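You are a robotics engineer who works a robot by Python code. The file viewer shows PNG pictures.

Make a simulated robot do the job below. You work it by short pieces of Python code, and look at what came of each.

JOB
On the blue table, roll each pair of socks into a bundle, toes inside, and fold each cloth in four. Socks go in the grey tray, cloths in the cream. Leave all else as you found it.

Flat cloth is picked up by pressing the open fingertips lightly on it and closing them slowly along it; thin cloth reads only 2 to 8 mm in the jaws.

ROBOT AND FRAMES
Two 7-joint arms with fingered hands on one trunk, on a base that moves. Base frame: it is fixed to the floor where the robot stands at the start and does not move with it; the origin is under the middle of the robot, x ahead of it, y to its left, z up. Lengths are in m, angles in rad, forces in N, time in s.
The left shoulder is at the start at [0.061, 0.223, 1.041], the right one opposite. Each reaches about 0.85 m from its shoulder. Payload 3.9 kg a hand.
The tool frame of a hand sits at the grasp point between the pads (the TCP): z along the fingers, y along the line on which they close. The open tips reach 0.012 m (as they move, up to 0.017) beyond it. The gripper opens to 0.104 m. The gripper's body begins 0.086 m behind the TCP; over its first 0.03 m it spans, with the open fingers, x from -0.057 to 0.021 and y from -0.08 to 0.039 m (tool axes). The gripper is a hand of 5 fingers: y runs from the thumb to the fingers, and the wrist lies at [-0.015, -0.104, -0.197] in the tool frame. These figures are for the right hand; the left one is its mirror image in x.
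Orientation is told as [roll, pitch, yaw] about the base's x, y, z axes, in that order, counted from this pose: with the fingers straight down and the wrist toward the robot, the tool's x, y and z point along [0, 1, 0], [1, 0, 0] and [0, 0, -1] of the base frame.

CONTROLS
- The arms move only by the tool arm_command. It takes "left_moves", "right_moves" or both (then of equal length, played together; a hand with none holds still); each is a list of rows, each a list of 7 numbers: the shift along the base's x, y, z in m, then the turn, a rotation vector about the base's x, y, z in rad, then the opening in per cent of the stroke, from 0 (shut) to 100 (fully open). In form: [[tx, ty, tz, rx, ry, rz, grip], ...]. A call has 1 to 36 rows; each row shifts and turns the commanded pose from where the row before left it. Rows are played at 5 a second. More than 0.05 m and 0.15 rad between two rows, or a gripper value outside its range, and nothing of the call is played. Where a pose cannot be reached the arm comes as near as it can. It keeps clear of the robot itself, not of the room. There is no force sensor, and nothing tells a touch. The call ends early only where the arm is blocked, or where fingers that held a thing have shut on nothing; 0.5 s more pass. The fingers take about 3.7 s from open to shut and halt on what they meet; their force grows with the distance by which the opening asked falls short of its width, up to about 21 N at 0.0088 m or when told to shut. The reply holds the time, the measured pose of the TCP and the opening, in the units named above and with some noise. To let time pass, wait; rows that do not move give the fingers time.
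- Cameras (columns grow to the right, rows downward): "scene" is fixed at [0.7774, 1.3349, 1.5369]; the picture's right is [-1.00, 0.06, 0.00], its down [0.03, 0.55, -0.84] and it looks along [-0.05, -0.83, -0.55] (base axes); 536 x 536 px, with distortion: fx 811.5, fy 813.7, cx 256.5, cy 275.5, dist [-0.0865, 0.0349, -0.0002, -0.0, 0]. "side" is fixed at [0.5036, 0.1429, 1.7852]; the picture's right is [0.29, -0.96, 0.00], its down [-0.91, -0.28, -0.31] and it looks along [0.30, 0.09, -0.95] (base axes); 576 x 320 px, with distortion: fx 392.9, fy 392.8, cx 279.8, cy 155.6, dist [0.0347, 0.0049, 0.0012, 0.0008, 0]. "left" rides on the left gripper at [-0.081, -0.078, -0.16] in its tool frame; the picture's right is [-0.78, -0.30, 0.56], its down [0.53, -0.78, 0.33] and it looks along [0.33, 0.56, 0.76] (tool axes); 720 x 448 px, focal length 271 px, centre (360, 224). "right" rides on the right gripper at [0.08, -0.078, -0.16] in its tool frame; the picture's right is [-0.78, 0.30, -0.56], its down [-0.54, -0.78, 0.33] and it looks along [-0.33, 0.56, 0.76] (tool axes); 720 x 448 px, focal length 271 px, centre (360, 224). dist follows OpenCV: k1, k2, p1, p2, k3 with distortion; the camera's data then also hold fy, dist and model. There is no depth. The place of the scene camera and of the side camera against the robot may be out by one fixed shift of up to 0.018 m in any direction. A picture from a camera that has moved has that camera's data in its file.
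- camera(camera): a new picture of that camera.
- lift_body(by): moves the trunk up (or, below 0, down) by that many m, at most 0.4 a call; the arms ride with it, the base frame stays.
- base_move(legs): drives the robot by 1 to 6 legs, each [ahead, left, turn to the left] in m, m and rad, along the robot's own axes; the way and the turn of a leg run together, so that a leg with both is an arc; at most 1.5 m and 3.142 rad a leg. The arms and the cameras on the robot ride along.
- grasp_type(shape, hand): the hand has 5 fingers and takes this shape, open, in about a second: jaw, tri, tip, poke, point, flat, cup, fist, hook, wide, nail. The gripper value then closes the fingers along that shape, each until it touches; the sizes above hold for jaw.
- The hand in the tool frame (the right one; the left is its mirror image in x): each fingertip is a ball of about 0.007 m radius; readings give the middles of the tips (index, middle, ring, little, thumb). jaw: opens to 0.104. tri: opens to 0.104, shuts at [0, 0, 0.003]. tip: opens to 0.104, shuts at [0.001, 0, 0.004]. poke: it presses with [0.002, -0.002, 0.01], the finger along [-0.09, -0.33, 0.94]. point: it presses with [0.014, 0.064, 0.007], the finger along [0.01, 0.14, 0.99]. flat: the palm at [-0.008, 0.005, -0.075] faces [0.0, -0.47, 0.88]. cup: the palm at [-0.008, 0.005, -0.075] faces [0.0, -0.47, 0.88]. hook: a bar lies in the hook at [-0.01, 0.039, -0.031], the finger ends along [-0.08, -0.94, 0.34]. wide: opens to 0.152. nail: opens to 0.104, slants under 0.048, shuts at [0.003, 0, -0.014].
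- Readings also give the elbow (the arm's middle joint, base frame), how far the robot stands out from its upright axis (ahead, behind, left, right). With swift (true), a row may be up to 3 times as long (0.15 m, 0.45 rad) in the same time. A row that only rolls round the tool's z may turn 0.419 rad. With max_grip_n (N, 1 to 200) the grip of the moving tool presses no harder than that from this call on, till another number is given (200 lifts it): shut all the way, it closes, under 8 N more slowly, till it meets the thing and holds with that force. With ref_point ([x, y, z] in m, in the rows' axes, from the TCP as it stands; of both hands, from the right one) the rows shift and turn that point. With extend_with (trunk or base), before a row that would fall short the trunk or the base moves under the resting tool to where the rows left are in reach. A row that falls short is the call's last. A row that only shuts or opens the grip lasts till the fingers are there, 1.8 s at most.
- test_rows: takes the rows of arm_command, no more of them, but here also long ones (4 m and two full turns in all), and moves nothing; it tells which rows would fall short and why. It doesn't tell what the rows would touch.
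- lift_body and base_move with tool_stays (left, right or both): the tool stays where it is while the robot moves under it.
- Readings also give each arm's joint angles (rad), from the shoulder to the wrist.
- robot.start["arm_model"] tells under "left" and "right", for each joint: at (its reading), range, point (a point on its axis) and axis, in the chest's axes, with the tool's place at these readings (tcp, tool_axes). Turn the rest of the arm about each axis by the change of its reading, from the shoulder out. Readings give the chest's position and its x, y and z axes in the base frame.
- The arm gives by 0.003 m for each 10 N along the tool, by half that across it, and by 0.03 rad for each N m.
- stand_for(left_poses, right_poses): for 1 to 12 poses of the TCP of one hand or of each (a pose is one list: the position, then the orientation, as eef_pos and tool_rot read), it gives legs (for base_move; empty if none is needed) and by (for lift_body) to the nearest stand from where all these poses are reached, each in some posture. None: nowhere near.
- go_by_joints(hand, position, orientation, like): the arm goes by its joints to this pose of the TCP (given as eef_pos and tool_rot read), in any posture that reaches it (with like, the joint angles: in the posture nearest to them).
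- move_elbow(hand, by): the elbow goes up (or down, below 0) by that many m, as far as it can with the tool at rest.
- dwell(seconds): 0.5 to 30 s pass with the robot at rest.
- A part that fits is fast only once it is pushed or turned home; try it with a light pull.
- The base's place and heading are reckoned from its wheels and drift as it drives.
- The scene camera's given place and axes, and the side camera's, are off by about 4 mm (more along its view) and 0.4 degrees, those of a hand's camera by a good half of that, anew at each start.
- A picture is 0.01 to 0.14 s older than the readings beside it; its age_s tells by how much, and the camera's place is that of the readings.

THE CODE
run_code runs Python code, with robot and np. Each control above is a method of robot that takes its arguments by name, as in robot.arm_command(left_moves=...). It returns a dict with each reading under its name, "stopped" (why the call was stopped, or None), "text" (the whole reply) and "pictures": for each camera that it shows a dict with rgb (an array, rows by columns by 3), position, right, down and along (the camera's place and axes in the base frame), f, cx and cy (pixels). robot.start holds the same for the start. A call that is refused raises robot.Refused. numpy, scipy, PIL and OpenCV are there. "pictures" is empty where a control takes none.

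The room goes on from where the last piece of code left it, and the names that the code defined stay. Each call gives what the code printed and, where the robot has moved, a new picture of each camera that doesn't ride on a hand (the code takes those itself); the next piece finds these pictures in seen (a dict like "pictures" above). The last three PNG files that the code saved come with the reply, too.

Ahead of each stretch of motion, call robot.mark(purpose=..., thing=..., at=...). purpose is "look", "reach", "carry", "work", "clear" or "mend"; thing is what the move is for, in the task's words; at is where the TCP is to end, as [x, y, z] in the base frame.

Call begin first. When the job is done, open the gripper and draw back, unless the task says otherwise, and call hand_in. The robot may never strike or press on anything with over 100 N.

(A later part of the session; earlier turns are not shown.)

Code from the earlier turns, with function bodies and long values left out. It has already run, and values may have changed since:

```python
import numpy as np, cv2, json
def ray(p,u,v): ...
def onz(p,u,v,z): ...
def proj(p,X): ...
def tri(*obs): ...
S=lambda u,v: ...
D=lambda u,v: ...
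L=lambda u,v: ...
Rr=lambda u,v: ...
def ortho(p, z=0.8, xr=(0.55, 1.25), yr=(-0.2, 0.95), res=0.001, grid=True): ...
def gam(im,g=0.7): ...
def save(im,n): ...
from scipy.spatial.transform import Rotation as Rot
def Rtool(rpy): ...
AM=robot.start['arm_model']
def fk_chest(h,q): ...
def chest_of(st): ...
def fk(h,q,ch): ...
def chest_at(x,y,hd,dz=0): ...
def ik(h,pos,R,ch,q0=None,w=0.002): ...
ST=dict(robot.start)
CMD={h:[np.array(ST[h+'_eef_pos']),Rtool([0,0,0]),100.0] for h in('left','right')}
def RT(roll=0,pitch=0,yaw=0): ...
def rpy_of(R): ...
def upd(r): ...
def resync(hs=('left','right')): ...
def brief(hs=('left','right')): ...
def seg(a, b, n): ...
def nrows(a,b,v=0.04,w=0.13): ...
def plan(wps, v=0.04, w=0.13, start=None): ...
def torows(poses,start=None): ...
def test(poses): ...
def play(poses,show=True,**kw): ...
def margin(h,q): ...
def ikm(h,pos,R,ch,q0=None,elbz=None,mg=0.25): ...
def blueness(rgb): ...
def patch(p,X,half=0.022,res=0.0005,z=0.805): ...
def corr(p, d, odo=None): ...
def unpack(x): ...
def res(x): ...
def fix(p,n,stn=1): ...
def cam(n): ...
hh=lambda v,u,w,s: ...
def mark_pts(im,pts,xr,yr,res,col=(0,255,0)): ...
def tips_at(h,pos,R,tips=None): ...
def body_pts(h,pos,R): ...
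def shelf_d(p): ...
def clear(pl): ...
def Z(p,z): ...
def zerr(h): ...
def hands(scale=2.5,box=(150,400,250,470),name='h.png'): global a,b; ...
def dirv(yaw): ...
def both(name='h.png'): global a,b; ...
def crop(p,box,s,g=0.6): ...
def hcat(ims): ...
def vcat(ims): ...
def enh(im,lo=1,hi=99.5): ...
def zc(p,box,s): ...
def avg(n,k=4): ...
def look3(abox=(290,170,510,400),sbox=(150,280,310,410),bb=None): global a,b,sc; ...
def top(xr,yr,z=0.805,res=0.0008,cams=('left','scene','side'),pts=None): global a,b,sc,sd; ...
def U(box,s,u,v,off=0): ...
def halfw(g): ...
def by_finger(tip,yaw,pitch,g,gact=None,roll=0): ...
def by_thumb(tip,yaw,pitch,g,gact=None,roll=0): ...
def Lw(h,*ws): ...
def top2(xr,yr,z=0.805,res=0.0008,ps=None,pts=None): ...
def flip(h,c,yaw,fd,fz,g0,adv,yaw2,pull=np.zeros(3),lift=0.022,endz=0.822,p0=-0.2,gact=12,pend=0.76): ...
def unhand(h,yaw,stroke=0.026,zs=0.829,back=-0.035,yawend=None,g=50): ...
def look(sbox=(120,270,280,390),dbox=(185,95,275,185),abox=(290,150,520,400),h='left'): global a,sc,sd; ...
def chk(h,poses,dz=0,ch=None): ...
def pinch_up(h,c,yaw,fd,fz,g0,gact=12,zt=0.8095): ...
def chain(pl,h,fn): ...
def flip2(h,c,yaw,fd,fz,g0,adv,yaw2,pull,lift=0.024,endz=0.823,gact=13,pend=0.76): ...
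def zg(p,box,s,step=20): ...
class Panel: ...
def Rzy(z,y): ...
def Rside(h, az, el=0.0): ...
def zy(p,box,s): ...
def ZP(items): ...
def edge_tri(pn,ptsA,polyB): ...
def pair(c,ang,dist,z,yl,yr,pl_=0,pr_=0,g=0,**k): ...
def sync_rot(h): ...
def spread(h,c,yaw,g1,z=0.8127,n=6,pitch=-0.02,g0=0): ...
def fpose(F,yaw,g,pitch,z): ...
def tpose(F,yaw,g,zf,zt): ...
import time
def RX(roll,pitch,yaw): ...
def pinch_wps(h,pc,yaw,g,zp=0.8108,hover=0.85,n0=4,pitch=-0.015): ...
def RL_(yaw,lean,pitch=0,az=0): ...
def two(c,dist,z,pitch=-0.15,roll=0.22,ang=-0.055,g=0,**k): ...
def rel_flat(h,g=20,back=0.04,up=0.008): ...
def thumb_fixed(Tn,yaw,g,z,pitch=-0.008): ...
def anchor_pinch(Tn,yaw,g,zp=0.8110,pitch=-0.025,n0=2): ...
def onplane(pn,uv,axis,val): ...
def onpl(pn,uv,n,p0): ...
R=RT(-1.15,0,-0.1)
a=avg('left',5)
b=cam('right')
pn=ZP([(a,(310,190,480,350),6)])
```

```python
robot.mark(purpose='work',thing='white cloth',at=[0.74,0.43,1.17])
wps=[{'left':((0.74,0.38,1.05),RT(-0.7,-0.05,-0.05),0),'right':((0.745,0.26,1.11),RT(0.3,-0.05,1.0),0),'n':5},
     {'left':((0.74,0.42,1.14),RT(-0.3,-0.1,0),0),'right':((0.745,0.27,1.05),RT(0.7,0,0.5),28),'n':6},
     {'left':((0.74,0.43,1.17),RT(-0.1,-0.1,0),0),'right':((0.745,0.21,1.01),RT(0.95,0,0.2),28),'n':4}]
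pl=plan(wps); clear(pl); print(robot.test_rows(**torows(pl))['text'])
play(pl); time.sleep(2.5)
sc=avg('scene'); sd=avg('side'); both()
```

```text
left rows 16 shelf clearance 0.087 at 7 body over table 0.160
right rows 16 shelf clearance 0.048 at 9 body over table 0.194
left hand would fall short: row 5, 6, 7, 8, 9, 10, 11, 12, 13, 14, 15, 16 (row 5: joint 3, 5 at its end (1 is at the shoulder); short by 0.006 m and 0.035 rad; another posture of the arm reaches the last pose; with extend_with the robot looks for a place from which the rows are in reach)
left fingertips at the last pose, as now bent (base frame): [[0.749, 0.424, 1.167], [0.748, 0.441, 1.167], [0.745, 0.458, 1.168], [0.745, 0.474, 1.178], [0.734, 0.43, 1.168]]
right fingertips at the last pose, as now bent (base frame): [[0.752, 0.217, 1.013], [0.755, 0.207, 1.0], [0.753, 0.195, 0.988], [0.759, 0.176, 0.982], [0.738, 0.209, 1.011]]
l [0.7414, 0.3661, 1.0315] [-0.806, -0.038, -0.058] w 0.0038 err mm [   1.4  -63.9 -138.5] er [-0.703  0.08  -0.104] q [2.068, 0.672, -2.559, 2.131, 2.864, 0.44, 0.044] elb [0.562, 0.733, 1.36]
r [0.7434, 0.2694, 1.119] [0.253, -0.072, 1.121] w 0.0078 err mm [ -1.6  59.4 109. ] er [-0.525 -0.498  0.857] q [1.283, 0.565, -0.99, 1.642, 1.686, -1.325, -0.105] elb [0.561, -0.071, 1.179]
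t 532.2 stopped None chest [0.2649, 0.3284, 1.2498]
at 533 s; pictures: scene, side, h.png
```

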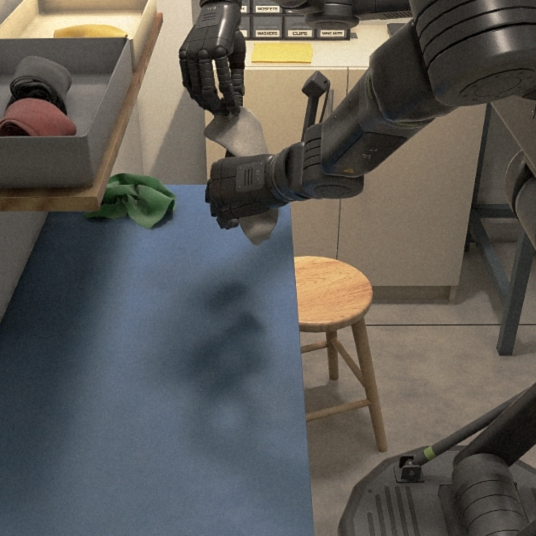

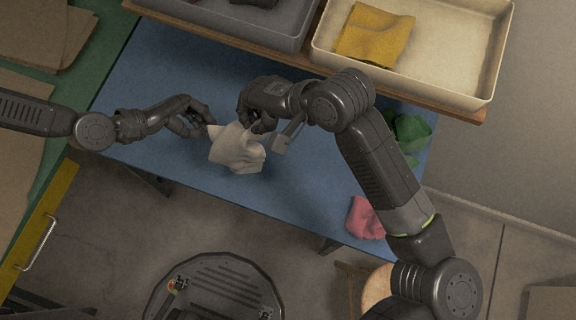

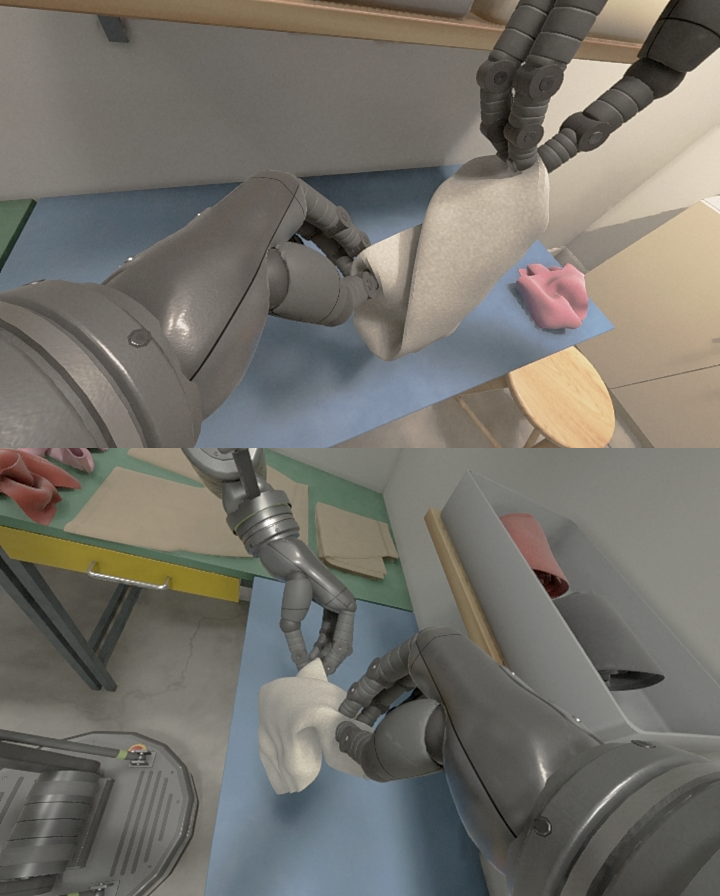

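```python
print(ST['text'][:900])
resync(); CMD['left'][2]=0; CMD['right'][2]=0
print(np.array(AM['left']['range']).T)
ch=chest_of(ST)
def manifold(h,pos,R,q0,n=14,step=0.18):
    lo,hi=np.array(AM[h]['range']).T
    out=[]
    for sgn in (1,-1):
        q=np.array(q0,float); prev=None
        for i in range(n):
            def f(q_):
                p,Rr_,pts=fk(h,q_,ch); return np.r_[p-pos,0.3*Rot.from_matrix(Rr_@R.T).as_rotvec()]
            J=np.array([(f(q+1e-5*e)-f(q))/1e-5 for e in np.eye(7)]).T
            nv=np.linalg.svd(J)[2][-1]
            if prev is None: nv=nv*np.sign(nv[2])*sgn
            elif nv@prev<0: nv=-nv
            prev=nv; q=q+step*nv
            for k in range(4):
                J=np.array([(f(q+1e-5*e)-f(q))/1e-5 for e in np.eye(7)]).T; q=q-np.linalg.pinv(J)@f(q)
            print(sgn,q.round(2),'elb',fk(h,q,ch)[2][3].round(2),'mg',margin(h,q).min().round(2))
manifold('left',CMD['left'][0],CMD['left'][1],ST['left_joint angles'],n=16,step=0.3)
chk('left',[((0.74,0.43,1.17),RT(-0.1,-0.1,0))])
q,e,pts=ikm('left',np.array((0.74,0.43,1.17)),RT(-0.1,-0.1,0),ch,q0=[0.958,1.264,-1.147,1.798,1.772,-0.792,-0.637]); print(q.round(2),e,pts[3])
```

```text
taken
[[-1.1519 -0.4014 -2.5656  0.0349 -2.8623 -2.0071 -3.002 ]
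 [ 2.9671  2.5656  2.5656  2.5133  2.8623  2.0071  3.002 ]]
1 [ 2.    0.74 -2.46  2.12  3.02  0.41 -0.17] elb [0.56 0.75 1.34] mg -0.15
1 [ 1.92  0.8  -2.36  2.12  3.17  0.41 -0.38] elb [0.55 0.76 1.32] mg -0.31
1 [ 1.84  0.85 -2.24  2.12  3.32  0.42 -0.59] elb [0.55 0.77 1.3 ] mg -0.46
1 [ 1.74  0.9  -2.11  2.12  3.46  0.44 -0.79] elb [0.54 0.78 1.28] mg -0.6
1 [ 1.62  0.94 -1.96  2.12  3.59  0.47 -0.98] elb [0.53 0.79 1.25] mg -0.73
1 [ 1.48  0.96 -1.8   2.12  3.69  0.52 -1.15] elb [0.53 0.8  1.23] mg -0.83
1 [ 1.32  0.97 -1.61  2.12  3.78  0.57 -1.3 ] elb [0.52 0.8  1.2 ] mg -0.91
1 [ 1.16  0.97 -1.42  2.12  3.84  0.63 -1.43] elb [0.51 0.8  1.17] mg -0.98
1 [ 1.    0.94 -1.23  2.12  3.89  0.7  -1.56] elb [0.5  0.79 1.14] mg -1.03
1 [ 0.84  0.9  -1.03  2.12  3.93  0.78 -1.68] elb [0.49 0.79 1.11] mg -1.07
1 [ 0.69  0.83 -0.84  2.12  3.95  0.87 -1.81] elb [0.48 0.77 1.08] mg -1.09
1 [ 0.56  0.73 -0.66  2.12  3.96  0.98 -1.93] elb [0.47 0.75 1.04] mg -1.09
1 [ 0.45  0.59 -0.49  2.12  3.94  1.1  -2.07] elb [0.46 0.72 1.01] mg -1.08
1 [ 0.37  0.44 -0.34  2.12  3.91  1.23 -2.21] elb [0.45 0.68 0.98] mg -1.05
1 [ 0.32  0.27 -0.21  2.12  3.86  1.36 -2.35] elb [0.44 0.63 0.96] mg -1.0
1 [ 0.3   0.09 -0.09  2.12  3.79  1.48 -2.5 ] elb [0.43 0.57 0.94] mg -0.93
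-1 [ 2.12  0.59 -2.65  2.12  2.71  0.47  0.26] elb [0.57 0.71 1.38] mg -0.09
-1 [ 2.18  0.5  -2.75  2.12  2.58  0.52  0.48] elb [0.57 0.69 1.4 ] mg -0.18
-1 [ 2.22  0.38 -2.85  2.12  2.47  0.6   0.69] elb [0.57 0.65 1.42] mg -0.29
-1 [ 2.26  0.24 -2.96  2.12  2.39  0.7   0.88] elb [0.58 0.61 1.44] mg -0.39
-1 [ 2.28  0.07 -3.07  2.12  2.34  0.83  1.06] elb [0.58 0.56 1.45] mg -0.5
-1 [ 2.28 -0.1  -3.18  2.12  2.33  0.96  1.23] elb [0.57 0.5  1.45] mg -0.61
-1 [ 2.27 -0.28 -3.3   2.12  2.34  1.1   1.38] elb [0.56 0.45 1.44] mg -0.73
-1 [ 2.23 -0.45 -3.43  2.12  2.37  1.24  1.53] elb [0.55 0.4  1.41] mg -0.86
-1 [ 2.16 -0.61 -3.57  2.12  2.42  1.36  1.67] elb [0.54 0.36 1.39] mg -1.01
-1 [ 2.06 -0.75 -3.74  2.12  2.48  1.47  1.8 ] elb [0.53 0.32 1.35] mg -1.17
-1 [ 1.93 -0.86 -3.92  2.12  2.55  1.56  1.92] elb [0.52 0.3  1.32] mg -1.35
-1 [ 1.78 -0.93 -4.11  2.12  2.61  1.63  2.03] elb [0.51 0.29 1.28] mg -1.55
-1 [ 1.62 -0.99 -4.32  2.12  2.68  1.68  2.13] elb [0.5  0.28 1.25] mg -1.75
-1 [ 1.44 -1.01 -4.53  2.12  2.74  1.73  2.23] elb [0.49 0.27 1.22] mg -1.96
-1 [ 1.27 -1.02 -4.74  2.12  2.8   1.76  2.32] elb [0.48 0.27 1.19] mg -2.17
-1 [ 1.09 -1.01 -4.95  2.12  2.87  1.79  2.42] elb [0.47 0.27 1.17] mg -2.38
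  l [0.74 0.43 1.17] [-0.1 -0.1 -0. ] e 0.0 [ 2.53  0.61 -2.32  2.17  1.34 -0.91  1.66] mg 0.24 elb [0.49 0.72 1.47] sh 0.25
[ 1.57  0.76 -1.18  2.17  1.05 -1.67  1.36] 3.473750644798694e-05 [0.5734 0.7482 1.2556]
at 533 s; pictures: none, as the robot has not moved
```

```python
q0=np.array(ST['left_joint angles']); q1=q.copy()
def jpath(h,q0,q1,n=10):
    for t in np.linspace(0,1,n+1):
        qq=q0+(q1-q0)*t; p,R,pts=fk(h,qq,ch)
        d=min(shelf_d(c)-r_ for c,r_ in body_pts(h,p,R)+[(p,0.02)])
        print('%.1f'%t,p.round(3),rpy_of(R).round(2),'sh %.3f'%d,'cam',body_pts(h,p,R)[4][0].round(2))
jpath('left',q0,q1)
```

```text
0.0 [0.739 0.365 1.032] [-0.8  -0.04 -0.06] sh 0.098 cam [0.66 0.43 1.2 ]
0.1 [0.689 0.314 1.056] [-0.9   0.01 -0.3 ] sh 0.122 cam [0.64 0.41 1.22]
0.2 [0.641 0.287 1.074] [-0.94  0.05 -0.52] sh 0.154 cam [0.62 0.4  1.24]
0.3 [0.602 0.279 1.084] [-0.91  0.09 -0.7 ] sh 0.184 cam [0.61 0.38 1.25]
0.4 [0.58  0.285 1.087] [-0.83  0.14 -0.82] sh 0.190 cam [0.59 0.37 1.27]
0.5 [0.576 0.298 1.086] [-0.71  0.19 -0.87] sh 0.193 cam [0.58 0.36 1.27]
0.6 [0.591 0.315 1.085] [-0.55  0.23 -0.82] sh 0.196 cam [0.58 0.35 1.28]
0.7 [0.621 0.335 1.092] [-0.37  0.22 -0.7 ] sh 0.173 cam [0.58 0.35 1.29]
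0.8 [0.661 0.359 1.107] [-0.22  0.16 -0.51] sh 0.143 cam [0.6  0.35 1.3 ]
0.9 [0.703 0.39  1.134] [-0.12  0.04 -0.27] sh 0.114 cam [0.62 0.35 1.31]
1.0 [0.74 0.43 1.17] [-0.1 -0.1  0. ] sh 0.094 cam [0.65 0.37 1.33]
at 533 s; pictures: none, as the robot has not moved
```

```python
def go(pl,**kw):
    t=robot.test_rows(**torows({h:p[:36] for h,p in pl.items()}))['text']
    if not t.startswith('every row'): print('NOT PLAYED:',t); return None
    return play(pl,**kw)
robot.mark(purpose='clear',thing='white cloth',at=[0.755,0.18,1.01])
r=go(plan(Lw('right',(((0.745,0.25,1.07),RT(0.55,-0.03,0.7),30),6),(((0.755,0.18,1.01),RT(0.95,0,0.2),28),5))))
if r is not None:
    robot.mark(purpose='work',thing='white cloth',at=[0.74,0.43,1.17])
    r=robot.go_by_joints(hand='left',position=[0.74,0.43,1.17],orientation=[-0.1,-0.1,0],like=[1.35,0.76,-1.0,2.17,1.05,-1.7,1.25]); upd(r); print(r['text'][:300])
    CMD['left']=[np.array([0.74,0.43,1.17]),RT(-0.1,-0.1,0),0]; brief()
time.sleep(2.5); sc=avg('scene'); sd=avg('side'); both()
```

```text
r [0.7556, 0.1809, 1.0094] [0.949, 0.002, 0.202] w 0.0308 err mm [ 0.6  0.9 -0.6] er [-0.001  0.002  0.002] q [0.717, 0.937, -0.848, 1.766, 1.74, -0.691, 0.438] elb [0.425, -0.158, 1.103]
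t 536.3 stopped None chest [0.2643, 0.3277, 1.2497]
Traceback (most recent call last):
  File "code212", line 9, in <module>
    r=robot.go_by_joints(hand='left',position=[0.74,0.43,1.17],orientation=[-0.1,-0.1,0],like=[1.35,0.76,-1.0,2.17,1.05,-1.7,1.25]); upd(r); print(r['text'][:300])
Refused: it found no way there; nothing moved
at 537 s; pictures: scene, side
```

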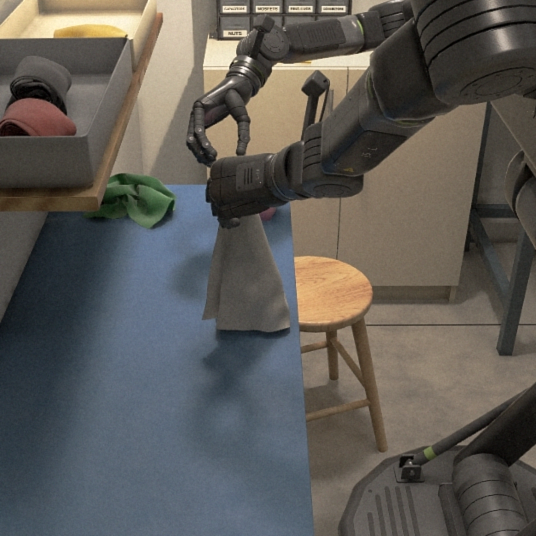

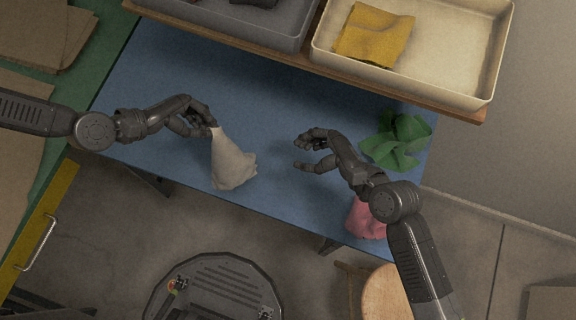

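```python
resync(['left']); CMD['left'][2]=0
for yaw,roll,pit,pos in [(-0.6,-0.8,0,(0.73,0.39,1.06)),(-0.8,-0.8,0,(0.73,0.39,1.06)),(-0.8,-0.6,0.1,(0.73,0.40,1.08)),(-0.6,-0.8,0.2,(0.73,0.39,1.06)),(-0.6,-0.9,-0.2,(0.73,0.39,1.06))]:
    pl=plan(Lw('left',((pos,RT(roll,pit,yaw),0),4),(((0.74,0.43,1.17),RT(-0.1,-0.1,-0.15),0),6)))
    print(yaw,roll,pit,robot.test_rows(**torows(pl))['text'][:260].split('\n')[0])
    qq=np.array(ST['left_joint angles'])
    out=[]
    for p_,R_,g_ in pl['left']:
        qq,e,pts=ikm('left',p_,R_,ch,q0=qq); out.append((round(qq[4],2),round(qq[5],2),round(pts[3][2],2),round(e,3)))
    print([tuple(map(float,o)) for o in out])
```

```text
-0.6 -0.8 0 every row is in reach
[(2.7, 0.26, 1.36, 0.0), (2.63, 0.07, 1.34, 0.0), (2.56, -0.12, 1.32, 0.0), (2.59, -0.3, 1.3, 0.0), (2.61, -0.47, 1.29, 0.0), (2.46, -0.37, 1.33, 0.0), (2.12, -0.35, 1.36, 0.0), (1.77, -0.41, 1.38, 0.0), (1.56, -0.51, 1.39, 0.0), (1.44, -0.61, 1.41, 0.0), (1.38, -0.72, 1.43, 0.0), (1.36, -0.83, 1.45, 0.0)]
-0.8 -0.8 0 every row is in reach
[(2.69, 0.24, 1.35, 0.0), (2.62, 0.03, 1.33, 0.0), (2.61, -0.18, 1.31, 0.0), (2.61, -0.37, 1.29, 0.0), (2.61, -0.56, 1.28, 0.0), (2.61, -0.73, 1.27, 0.0), (2.5, -0.62, 1.3, 0.0), (2.38, -0.53, 1.33, 0.0), (2.23, -0.44, 1.37, 0.0), (1.92, -0.46, 1.39, 0.0), (1.67, -0.53, 1.4, 0.0), (1.51, -0.62, 1.42, 0.0), (1.41, -0.72, 1.44, 0.0), (1.36, -0.83, 1.45, 0.0)]
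-0.8 -0.6 0.1 every row is in reach
[(2.77, 0.27, 1.37, 0.0), (2.64, 0.1, 1.37, 0.0), (1.93, -0.16, 1.34, 0.0), (2.09, -0.37, 1.31, 0.0), (2.19, -0.53, 1.3, 0.0), (2.26, -0.67, 1.3, 0.0), (2.31, -0.8, 1.3, 0.0), (2.18, -0.72, 1.32, 0.0), (2.03, -0.67, 1.35, 0.0), (1.86, -0.64, 1.37, 0.0), (1.69, -0.66, 1.39, 0.0), (1.53, -0.72, 1.41, 0.0), (1.42, -0.8, 1.42, 0.0), (1.34, -0.9, 1.44, 0.0)]
-0.6 -0.8 0.2 every row is in reach
[(2.71, 0.23, 1.37, 0.0), (2.61, 0.01, 1.36, 0.0), (2.42, -0.24, 1.33, 0.0), (2.49, -0.44, 1.32, 0.0), (2.55, -0.62, 1.31, 0.0), (2.44, -0.53, 1.35, 0.0), (2.23, -0.49, 1.37, 0.0), (1.94, -0.51, 1.39, 0.0), (1.72, -0.57, 1.4, 0.0), (1.55, -0.64, 1.42, 0.0), (1.44, -0.73, 1.44, 0.0), (1.36, -0.83, 1.46, 0.0)]
-0.6 -0.9 -0.2 every row is in reach
[(2.69, 0.28, 1.34, 0.0), (2.57, 0.09, 1.3, 0.0), (2.56, -0.11, 1.27, 0.0), (2.61, -0.3, 1.24, 0.0), (2.61, -0.48, 1.22, 0.0), (2.45, -0.37, 1.26, 0.0), (2.19, -0.3, 1.3, 0.0), (1.9, -0.24, 1.35, 0.0), (1.53, -0.35, 1.37, 0.0), (1.39, -0.49, 1.39, 0.0), (1.34, -0.62, 1.41, 0.0), (1.33, -0.74, 1.43, 0.0), (1.35, -0.85, 1.45, 0.0)]
at 538 s; pictures: scene, side
```

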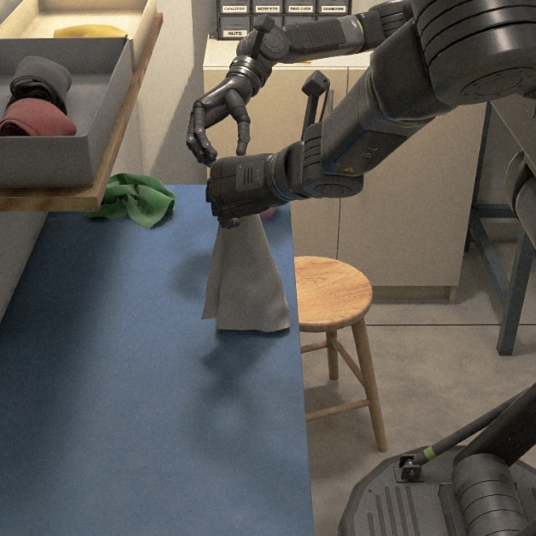

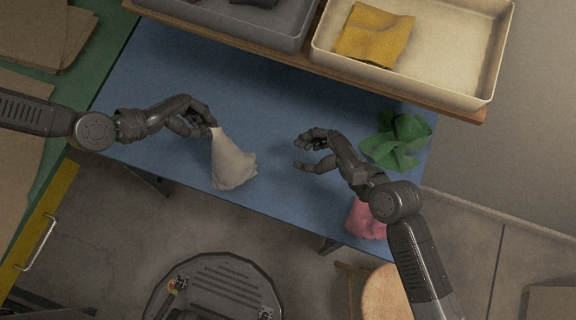

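```python
robot.mark(purpose='work',thing='white cloth',at=[0.74,0.43,1.16])
pl=plan(Lw('left',(((0.735,0.39,1.07),RT(-0.8,0,-0.65),0),4),(((0.74,0.43,1.16),RT(-0.1,-0.1,-0.15),0),6)))
go(pl); time.sleep(2.5); sc=avg('scene'); sd=avg('side'); both()
```

```text
l [0.7397, 0.4317, 1.1593] [-0.098, -0.101, -0.157] w 0.0011 err mm [-0.3  1.7 -0.7] er [ 0.002 -0.001 -0.007] q [2.382, 0.756, -2.183, 2.176, 1.283, -0.93, 1.452] elb [0.504, 0.753, 1.423]
t 541.1 stopped None chest [0.2639, 0.3276, 1.2505]
at 543 s; pictures: scene, side, h.png
```

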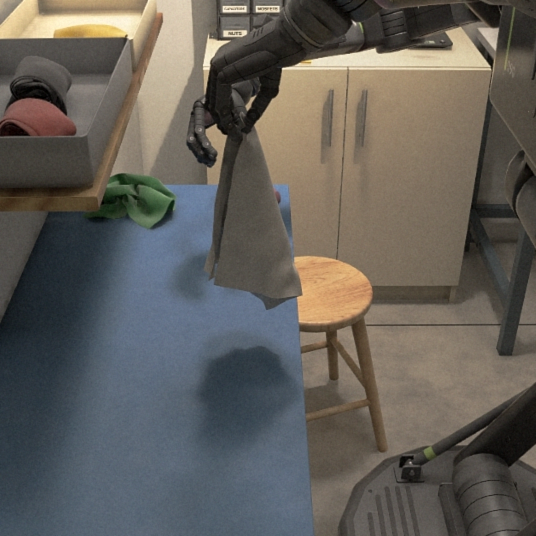

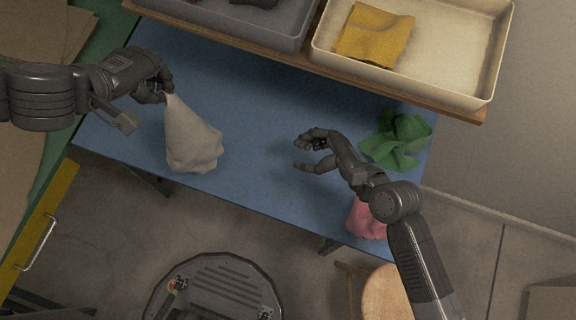

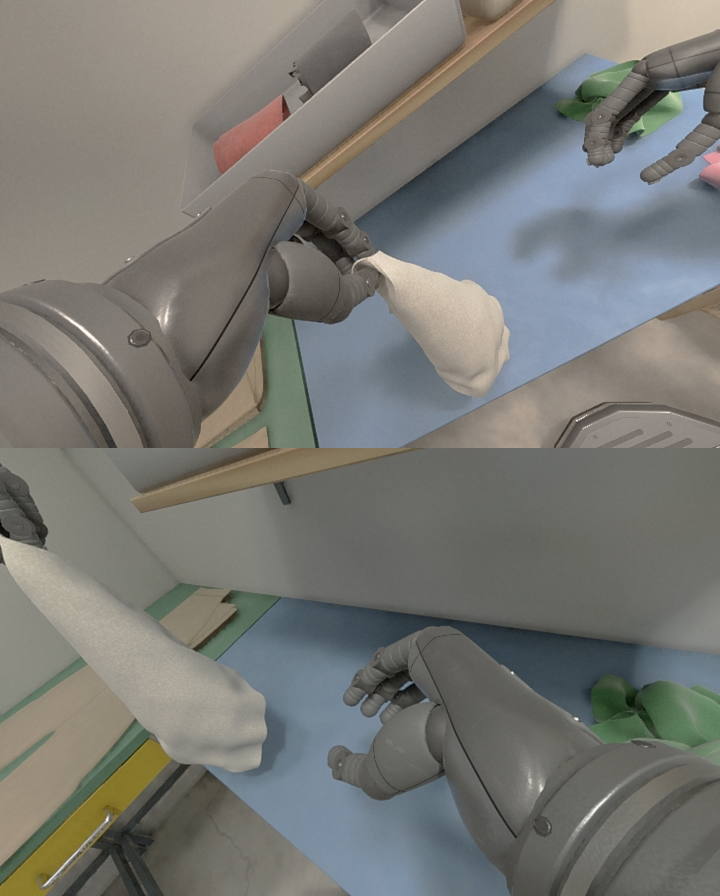

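```python
a=avg('left',4); b=avg('right',4); sc=avg('scene',6); print(ST['left_width'])
pn=ZP([(sc,(190,110,320,320),5),(b,(0,60,290,340),3),(sd,(150,70,240,185),4)])
save(zy(a,(330,230,530,410),5),'f.png')
```

```text
0.0011
at 543 s; pictures: h.png, f.png
```

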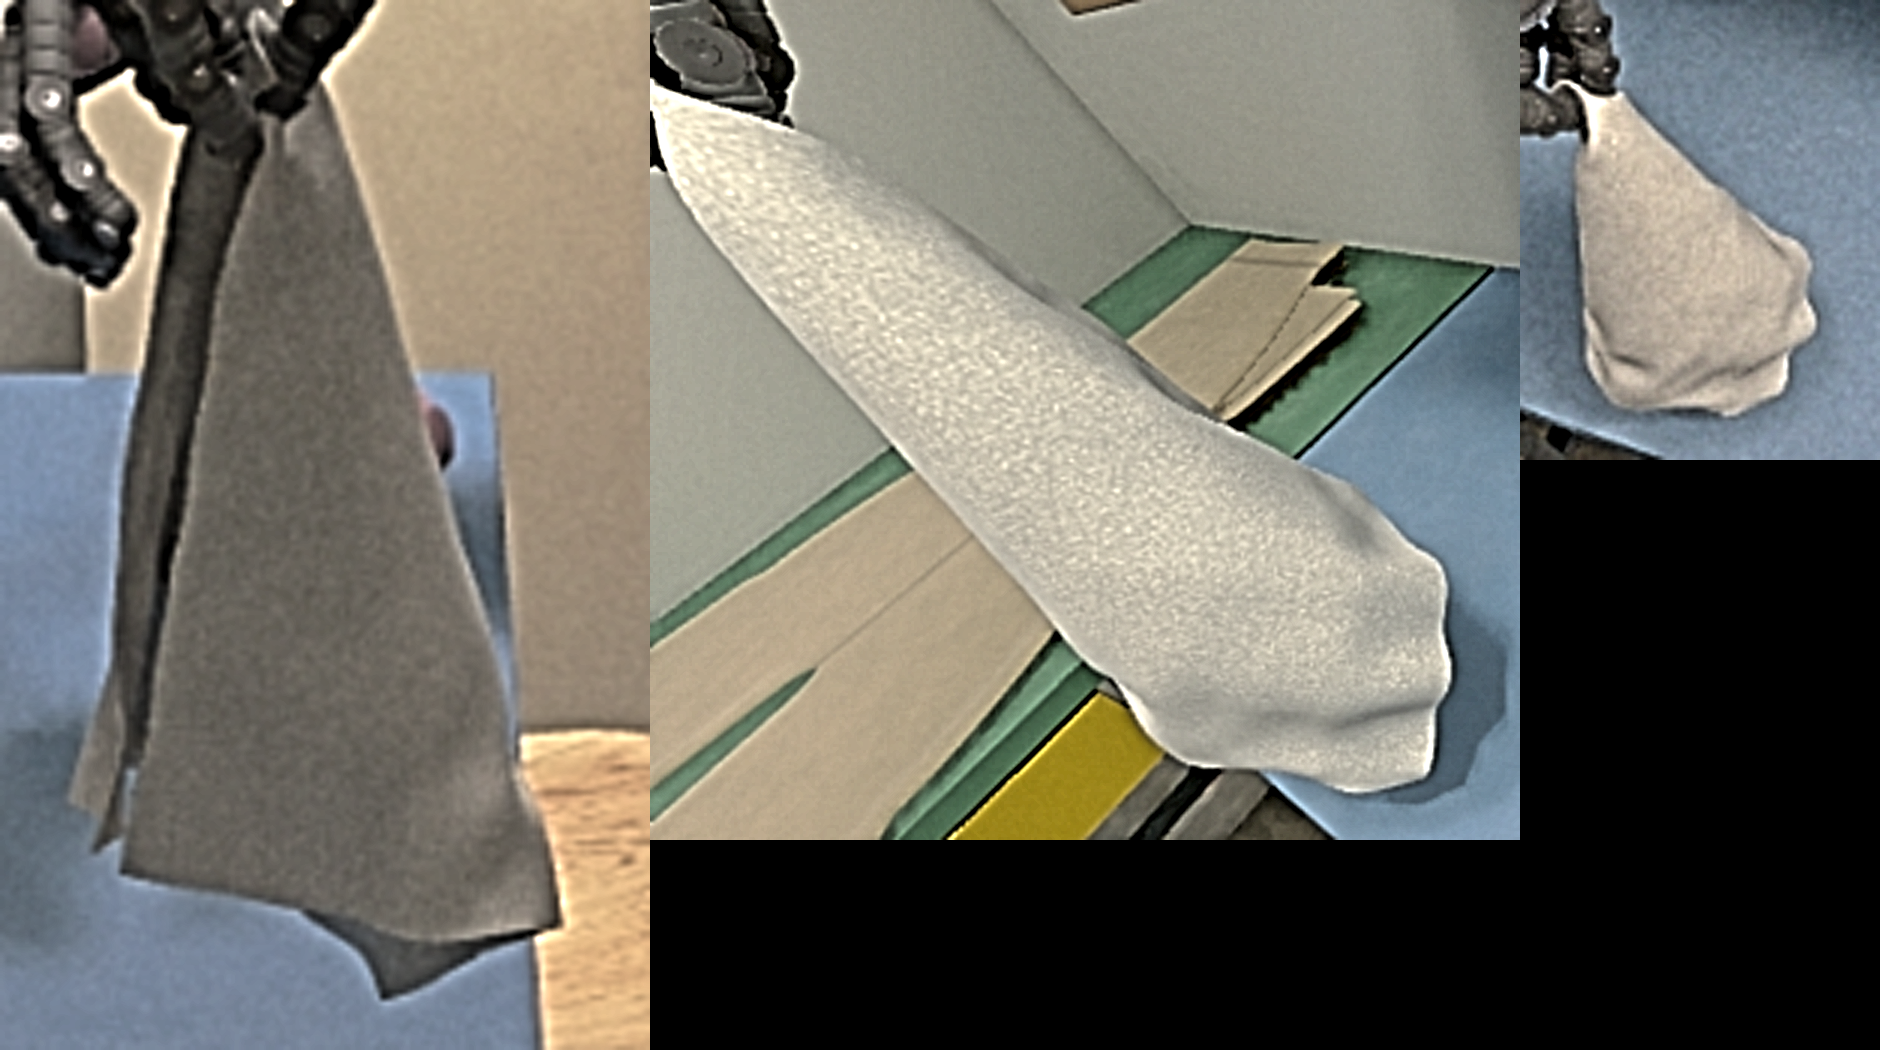

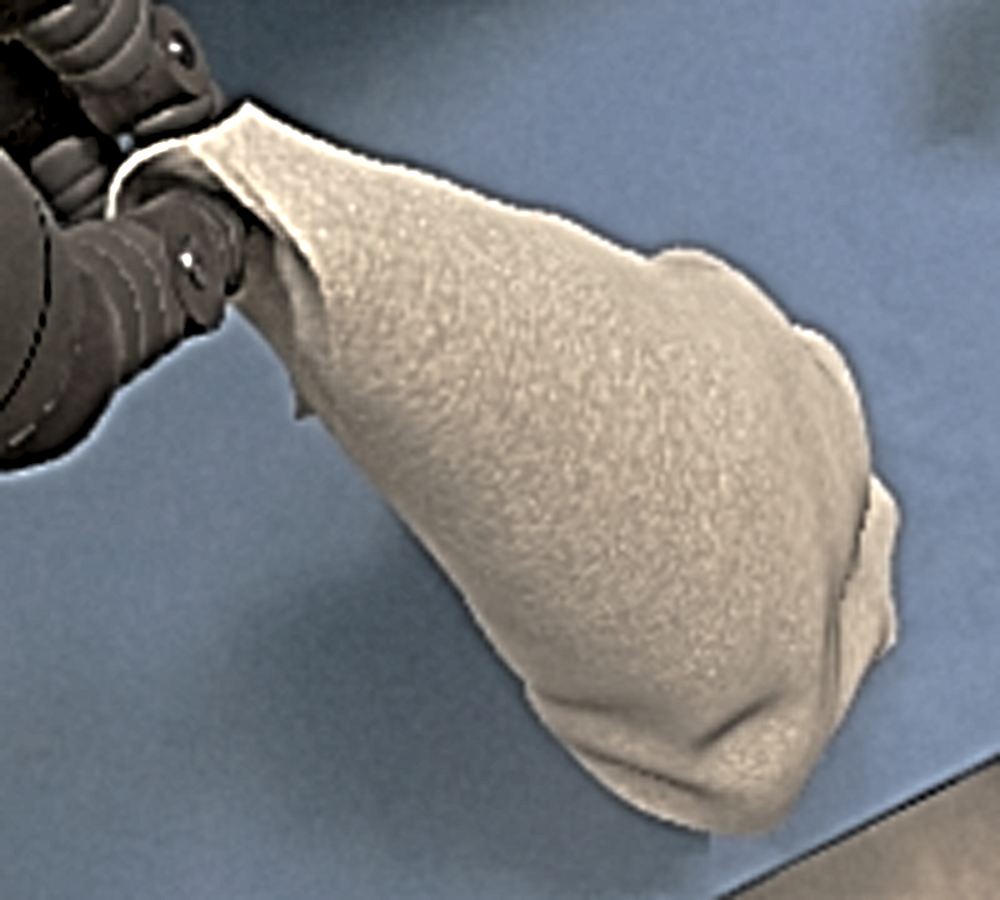

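```python
pa=(a,330+300/5-0.5,230+415/5-0.5)
for uv in [(122,872),(95,852),(72,805)]:
    print(uv,tri(pa,pn.pt(*uv)))
print('C',pn.tri((385,998),(1430,775)),pn.tri((385,998),(1740,413)))
A=np.array([0.74,0.43,1.16])
def at_dist(pn,uv,A,d):
    o,r=ray(*pn.pt(*uv)); bq=r@(o-A); disc=bq*bq-((o-A)@(o-A)-d*d)
    return [(o+t*r).round(3) for t in (-bq-np.sqrt(max(disc,0)),-bq+np.sqrt(max(disc,0)))]
for uv,d in [((122,872),0.232),((95,852),0.232),((385,998),0.32),((560,925),0.26)]: print(uv,at_dist(pn,uv,A,d))
print(ST["left joints allow a turn about the tool's z of"])
ch=chest_of(ST)
chk('left',[((0.74,0.43,1.16),RT(-0.1,-0.1,y_)) for y_ in (0.3,0.6,0.9,1.2,1.5,1.8)])
chk('left',[((0.74,0.43,1.16),RT(-0.1,-0.1,y_)) for y_ in (-0.6,-1.2,-1.8,-2.2,-2.6,-3.0)])
chk('right',[((0.72,0.36,0.94),RT(1.0,0,y_)) for y_ in (0,-0.4,-0.8,-1.2,-1.5,-1.8)])
```

```text
(122, 872) (array([0.7824, 0.4836, 0.9682]), [0.0044, 0.0044])
(95, 852) (array([0.7853, 0.4822, 0.9716]), [0.0004, 0.0004])
(72, 805) (array([0.7862, 0.4789, 0.9814]), [0.0045, 0.0045])
C (array([0.7054, 0.3797, 0.85  ]), [0.0012, 0.0012]) (array([0.6973, 0.3909, 0.8558]), [0.0078, 0.0078])
(122, 872) [array([0.777, 0.641, 1.072]), array([0.779, 0.432, 0.931])]
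(95, 852) [array([0.783, 0.643, 1.078]), array([0.786, 0.424, 0.933])]
(385, 998) [array([0.73 , 0.746, 1.113]), array([0.704, 0.375, 0.847])]
(560, 925) [array([0.69 , 0.671, 1.075]), array([0.661, 0.436, 0.912])]
[3.84, -2.443]
  l [0.74 0.43 1.16] [-0.1 -0.1  0.3] e 0.0 [ 2.4   0.54 -2.18  2.15  1.32 -1.22  1.96] mg 0.37 elb [0.52 0.69 1.46] sh 0.24
  l [0.74 0.43 1.16] [-0.1 -0.1  0.6] e 0.0 [ 2.4   0.41 -2.18  2.07  1.46 -1.38  2.2 ] mg 0.39 elb [0.53 0.65 1.47] sh 0.24
  l [0.74 0.43 1.16] [-0.1 -0.1  0.9] e 0.0 [ 2.38  0.28 -2.18  1.95  1.61 -1.52  2.4 ] mg 0.39 elb [0.54 0.61 1.47] sh 0.22
  l [0.74 0.43 1.16] [-0.1 -0.1  1.2] e 0.0 [ 2.35  0.19 -2.19  1.8   1.78 -1.64  2.56] mg 0.37 elb [0.55 0.58 1.47] sh 0.19
  l [0.74 0.43 1.16] [-0.1 -0.1  1.5] e 0.0 [ 2.3   0.11 -2.22  1.63  1.94 -1.76  2.72] mg 0.25 elb [0.56 0.56 1.46] sh 0.17
  l [0.74 0.43 1.16] [-0.1 -0.1  1.8] e 0.0 [ 2.32 -0.01 -2.36  1.46  2.18 -1.78  2.82] mg 0.19 elb [0.56 0.52 1.46] sh 0.14
  l [0.74 0.43 1.16] [-0.1 -0.1 -0.6] e 0.0 [ 2.26  0.9  -2.09  2.06  1.59 -0.73  0.69] mg 0.45 elb [0.5  0.78 1.38] sh 0.21
  l [0.74 0.43 1.16] [-0.1 -0.1 -1.2] e 0.0 [ 1.93  0.91 -1.75  1.79  2.14 -0.94 -0.36] mg 0.72 elb [0.53 0.78 1.32] sh 0.15
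  l [0.74 0.43 1.16] [-0.1 -0.1 -1.8] e 0.0 [ 1.78  0.73 -1.6   1.45  2.39 -1.38 -1.02] mg 0.47 elb [0.57 0.74 1.3 ] sh 0.10
  l [0.74 0.43 1.16] [-0.1 -0.1 -2.2] e 0.0 [ 1.74  0.56 -1.57  1.23  2.43 -1.69 -1.35] mg 0.32 elb [0.6  0.69 1.3 ] sh 0.08
  l [0.74 0.43 1.16] [-0.1 -0.1 -2.6] e 0.0 [ 1.91  0.37 -1.93  1.05  2.64 -1.86 -1.82] mg 0.14 elb [0.61 0.63 1.35] sh 0.08
  l [0.74 0.43 1.16] [-0.1 -0.1 -3. ] e 0.0 [ 2.01  0.18 -2.23  0.95  2.73 -2.01 -2.28] mg 0.0 elb [0.61 0.57 1.38] sh 0.07
  r [0.72 0.36 0.94] [1. 0. 0.] e 0.0 [ 0.39  0.44 -0.81  1.9   0.58 -0.69  1.22] mg 0.61 elb [ 0.41 -0.03  0.98] sh 0.21
  r [0.72 0.36 0.94] [ 1.   0.  -0.4] e 0.0 [ 0.09  0.15 -0.66  2.02 -0.09 -0.9   1.48] mg 0.49 elb [0.33 0.06 0.93] sh 0.27
  r [0.72 0.36 0.94] [ 1.   0.  -0.8] e 0.0 [-0.07 -0.12 -0.69  1.98 -0.73 -1.02  1.78] mg 0.28 elb [0.29 0.16 0.93] sh 0.31
  r [0.72 0.36 0.94] [ 1.   0.  -1.2] e 0.0 [ 0.13 -0.16 -0.95  1.77 -1.04 -1.5   2.28] mg 0.24 elb [0.35 0.17 0.93] sh 0.31
  r [0.72 0.36 0.94] [ 1.   0.  -1.5] e 0.0 [ 0.27 -0.27 -1.03  1.54 -1.08 -1.82  2.51] mg 0.13 elb [0.39 0.2  0.95] sh 0.30
  r [0.72 0.36 0.94] [ 1.   0.  -1.8] e 0.009 [ 0.36 -0.4  -0.99  1.29 -1.1  -2.01  2.71] mg 0.0 elb [0.41 0.24 0.98] sh 0.27
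at 543 s; pictures: none, as the robot has not moved
```

```python
import os
fs=[f for f in os.listdir('.') if f.endswith('.png')]
print(len(fs),sorted(fs)[:80])
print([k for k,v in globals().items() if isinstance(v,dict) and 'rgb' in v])
```

```text
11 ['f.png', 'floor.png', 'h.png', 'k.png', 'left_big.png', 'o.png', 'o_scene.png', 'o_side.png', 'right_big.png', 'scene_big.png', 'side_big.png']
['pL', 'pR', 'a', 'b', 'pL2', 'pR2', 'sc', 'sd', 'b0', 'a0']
at 543 s; pictures: none, as the robot has not moved
```

```python
wps=[{'left':((0.71,0.40,1.18),RT(-0.1,-0.1,-1.35),0),'right':((0.79,0.30,1.0),RT(1.35,0,0.35),26),'n':9}]
pl=plan(wps); clear(pl)
qq=None
for p_,R_,g_ in pl['right'][::2]:
    qq,e,pts=ikm('right',p_,R_,ch,q0=qq); print(qq.round(2),pts[3].round(2))
print(robot.test_rows(**torows(pl))['text'])
chk('right',[((0.78,0.38,1.0),RT(r_,p_,0.35)) for r_,p_ in ((1.0,0),(1.2,0),(1.35,0),(1.5,0),(1.35,0.2),(1.35,-0.2))])
```

```text
left rows 10 shelf clearance 0.091 at 0 body over table 0.383
right rows 10 shelf clearance 0.074 at 9 body over table 0.160
[ 0.72  0.9  -0.86  1.73  1.78 -0.68  0.4 ] [ 0.43 -0.15  1.1 ]
[ 0.71  0.81 -0.85  1.66  1.85 -0.7   0.34] [ 0.44 -0.13  1.08]
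[ 0.7   0.72 -0.83  1.58  1.91 -0.72  0.27] [ 0.46 -0.11  1.06]
[ 0.69  0.63 -0.81  1.49  1.97 -0.75  0.21] [ 0.47 -0.09  1.05]
[ 0.69  0.53 -0.79  1.4   2.03 -0.79  0.13] [ 0.48 -0.06  1.04]
every row is in reach
left fingertips at the last pose, as now bent (base frame): [[0.705, 0.392, 1.177], [0.721, 0.398, 1.176], [0.737, 0.405, 1.177], [0.753, 0.408, 1.188], [0.708, 0.406, 1.177]]
right fingertips at the last pose, as now bent (base frame): [[0.81, 0.313, 1.005], [0.811, 0.31, 0.988], [0.814, 0.303, 0.972], [0.82, 0.289, 0.961], [0.768, 0.296, 0.999]]
  r [0.78 0.38 1.  ] [1.   0.   0.35] e 0.0 [ 0.9   0.44 -1.06  1.53  1.48 -0.66  0.62] mg 0.84 elb [ 0.53 -0.03  1.07] sh 0.07
  r [0.78 0.38 1.  ] [1.2  0.   0.35] e 0.0 [ 0.77  0.39 -0.92  1.45  1.71 -0.67  0.39] mg 0.8 elb [ 0.51 -0.02  1.04] sh 0.08
  r [0.78 0.38 1.  ] [1.35 0.   0.35] e 0.0 [ 0.68  0.34 -0.81  1.38  1.86 -0.71  0.24] mg 0.74 elb [ 0.49 -0.    1.01] sh 0.09
  r [0.78 0.38 1.  ] [1.5  0.   0.35] e 0.0 [ 0.61  0.27 -0.71  1.3   1.99 -0.76  0.11] mg 0.67 elb [0.48 0.02 1.  ] sh 0.11
  r [0.78 0.38 1.  ] [1.35 0.2  0.35] e 0.0 [ 0.75  0.36 -0.88  1.38  1.77 -0.75  0.54] mg 0.77 elb [ 0.51 -0.01  1.03] sh 0.08
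  r [0.78 0.38 1.  ] [ 1.35 -0.2   0.35] e 0.0 [ 0.58  0.26 -0.66  1.34  1.9  -0.76 -0.07] mg 0.66 elb [0.48 0.02 0.99] sh 0.11
at 543 s; pictures: scene, side
```

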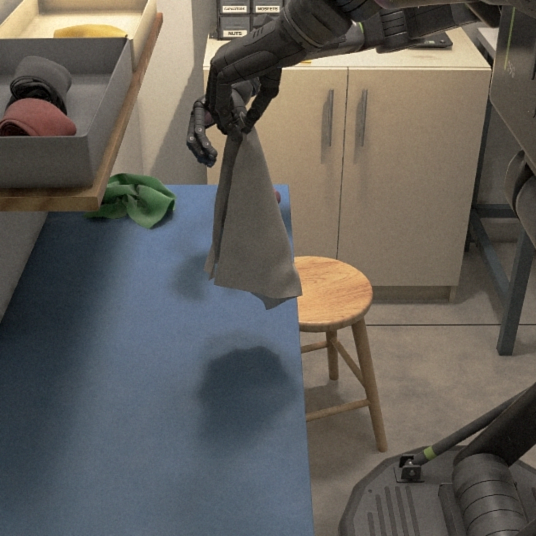

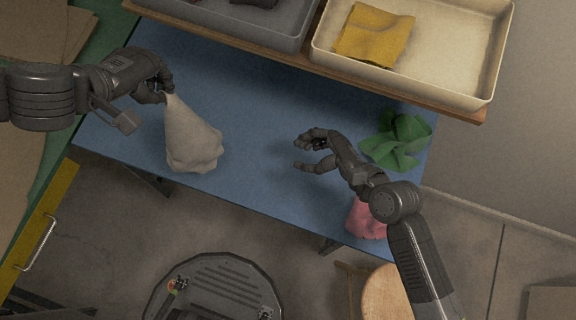

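```python
robot.mark(purpose='reach',thing='white cloth',at=[0.78,0.38,1.0])
go(pl); time.sleep(2.5); sc=avg('scene'); sd=avg('side'); both()
```

```text
l [0.7092, 0.4021, 1.1796] [-0.105, -0.105, -1.353] w 0.0011 err mm [-0.8  2.1 -0.4] er [-0.006  0.004 -0.004] q [2.025, 0.853, -1.801, 1.826, 2.281, -0.951, -0.454] elb [0.533, 0.773, 1.346]
r [0.7918, 0.3014, 0.9988] [1.351, 0.005, 0.346] w 0.0278 err mm [ 1.8  1.4 -1.2] er [-0.001  0.005 -0.004] q [0.684, 0.483, -0.768, 1.354, 2.047, -0.812, 0.112] elb [0.483, -0.045, 1.029]
t 545.6 stopped None chest [0.2648, 0.3286, 1.2496]
at 547 s; pictures: scene, side, h.png
```

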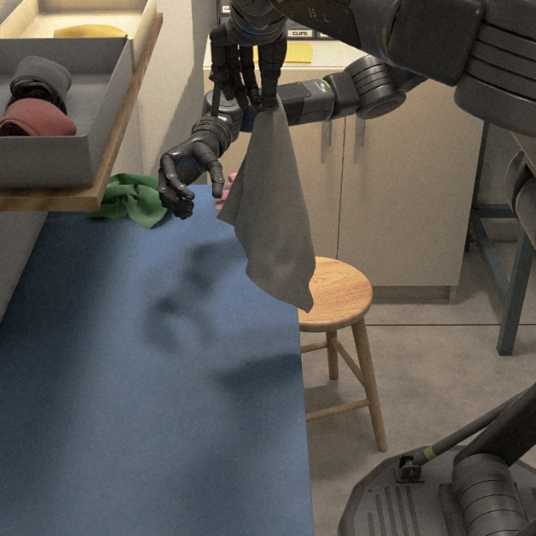

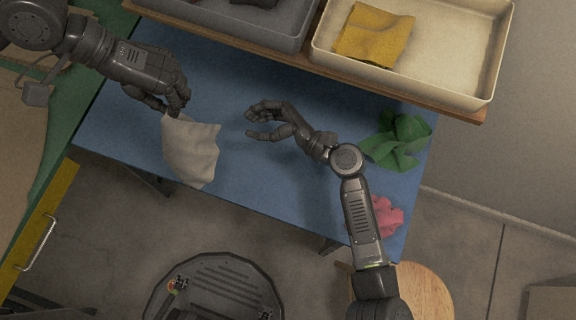

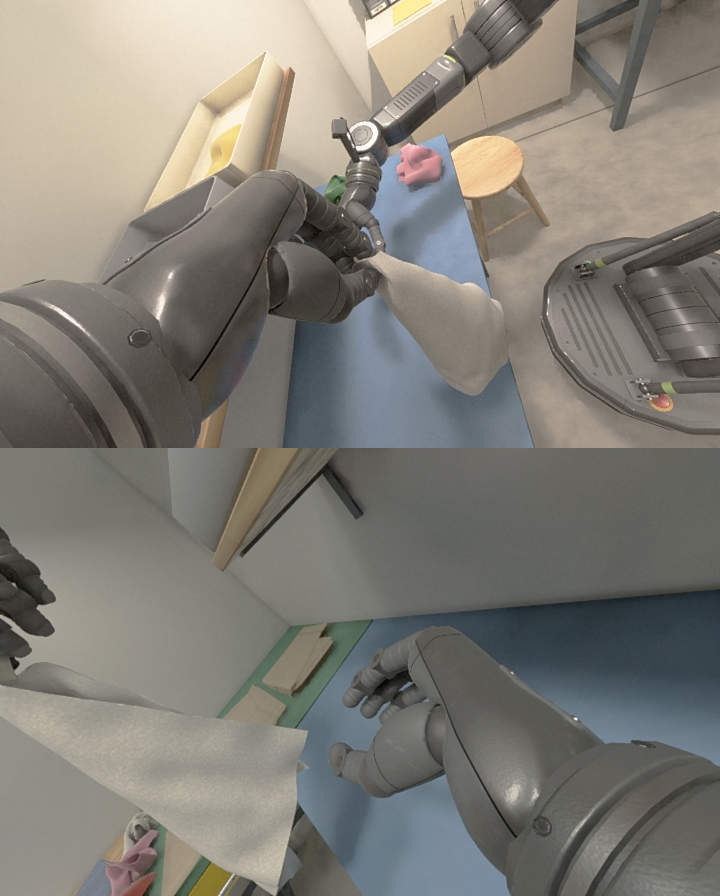

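```python
b=avg('right',4)
pn=ZP([(sc,(200,95,330,320),4),(b,(100,200,340,448),4),(sd,(150,95,240,195),5)])
```

```text
at 547 s; pictures: h.png
```

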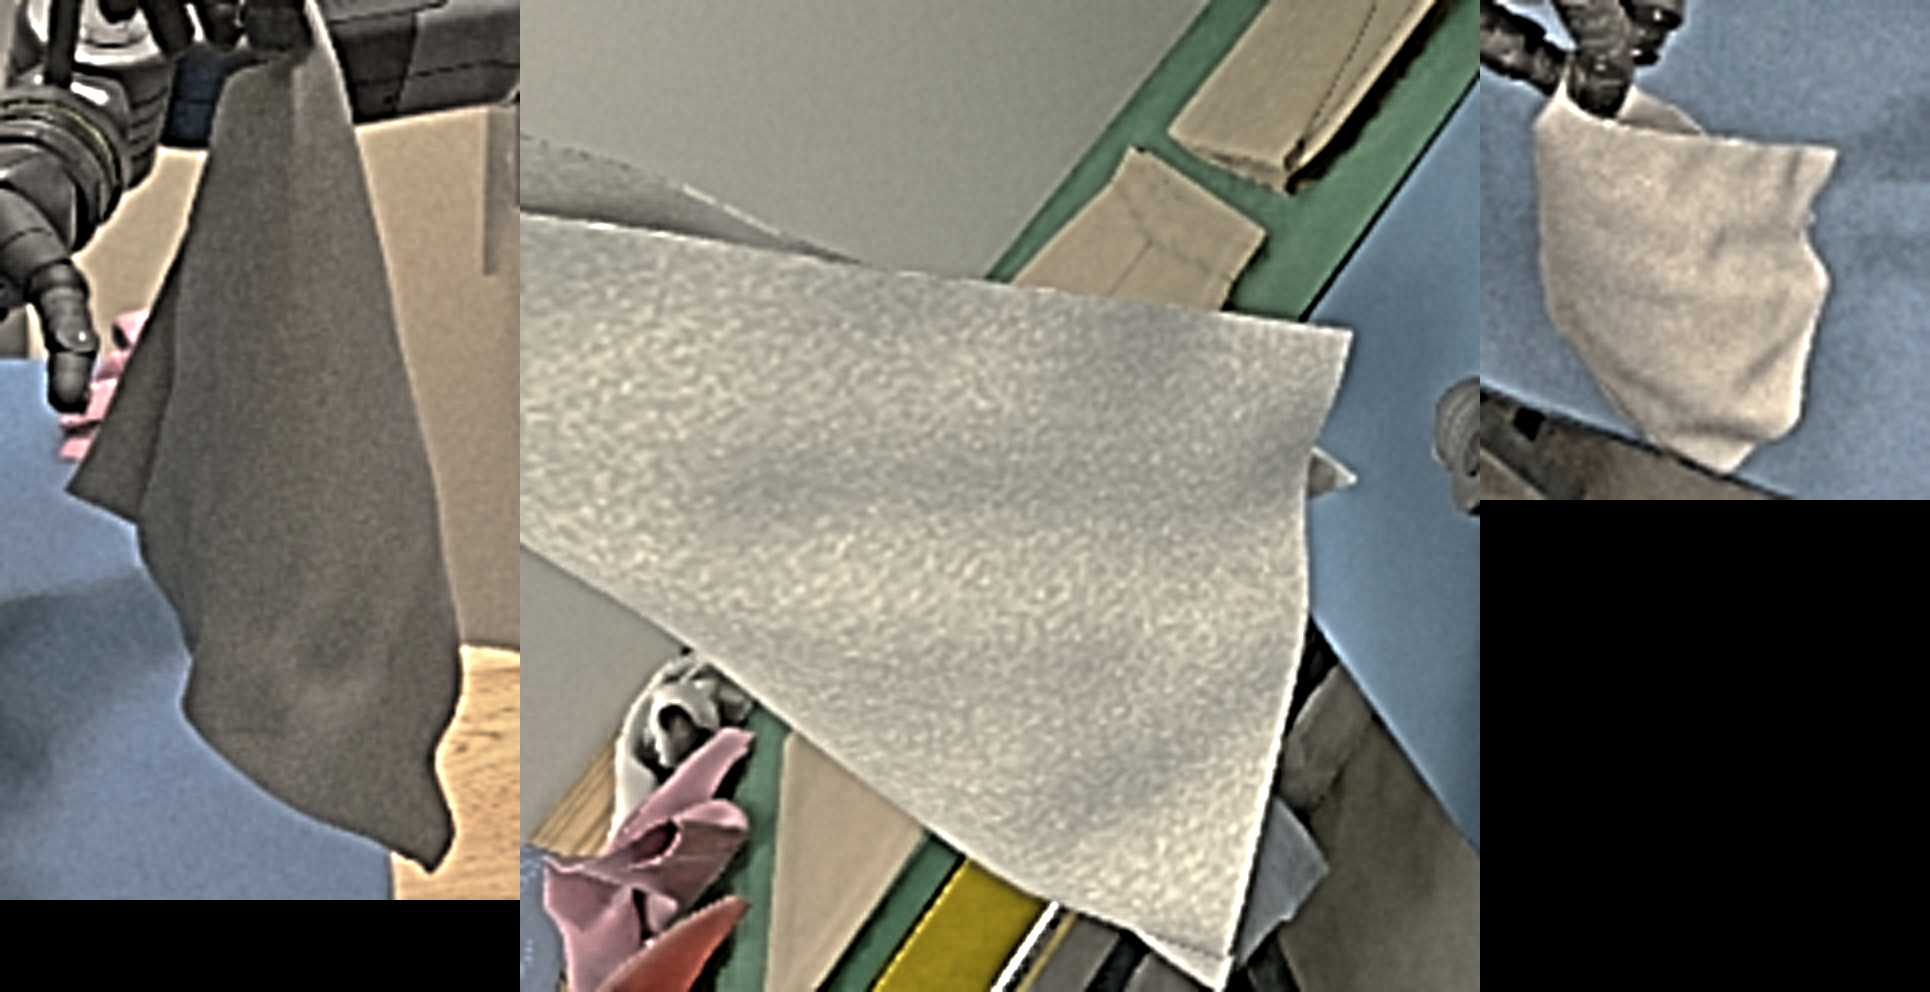

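```python
Bp=pn.tri((67,490),(1352,331),(1838,150)); print('B',Bp, np.linalg.norm(Bp[0]-CMD['left'][0]))
print('inner',at_dist(pn,(1357,481),CMD['left'][0],0.225))
print('C',pn.tri((432,872),(1725,472)))
edge_tri(pn,[(1310,470),(1305,600),(1270,790),(1228,980)],[(1838,150),(1808,200),(1808,245),(1828,280),(1810,350),(1800,425),(1760,445),(1725,472)])
edge_tri(pn,[(1200,308),(1000,282),(800,258)],[(1838,150),(1750,142),(1650,130),(1600,118)])
```

```text
B (array([0.7729, 0.3593, 0.9938]), [0.0009, 0.0014, 0.0012]) 0.20070710002389047
inner [array([0.762, 0.21 , 1.07 ]), array([0.745, 0.382, 0.958])]
C (array([0.6472, 0.3931, 0.8514]), [0.0013, 0.0013])
(1310, 470) [1808.  215.] (array([0.7442, 0.3634, 0.9827]), [0.0, 0.0])
(1305, 600) [1824.  273.] (array([0.7236, 0.35  , 0.9747]), [0.0001, 0.0001])
(1270, 790) [1809.  356.] (array([0.6901, 0.3471, 0.9592]), [0.0, 0.0])
(1228, 980) [1744.  457.] (array([0.6452, 0.3667, 0.9271]), [0.0, 0.0])
(1200, 308) [1638.  127.] (array([0.7577, 0.4446, 0.9926]), [0.0, 0.0])
(1000, 282) [1654.  130.] (array([0.7406, 0.4167, 1.0468]), [0.0, 0.0])
(800, 258) [1738.  140.] (array([0.7328, 0.3699, 1.0874]), [0.0, 0.0])
at 547 s; pictures: none, as the robot has not moved
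```

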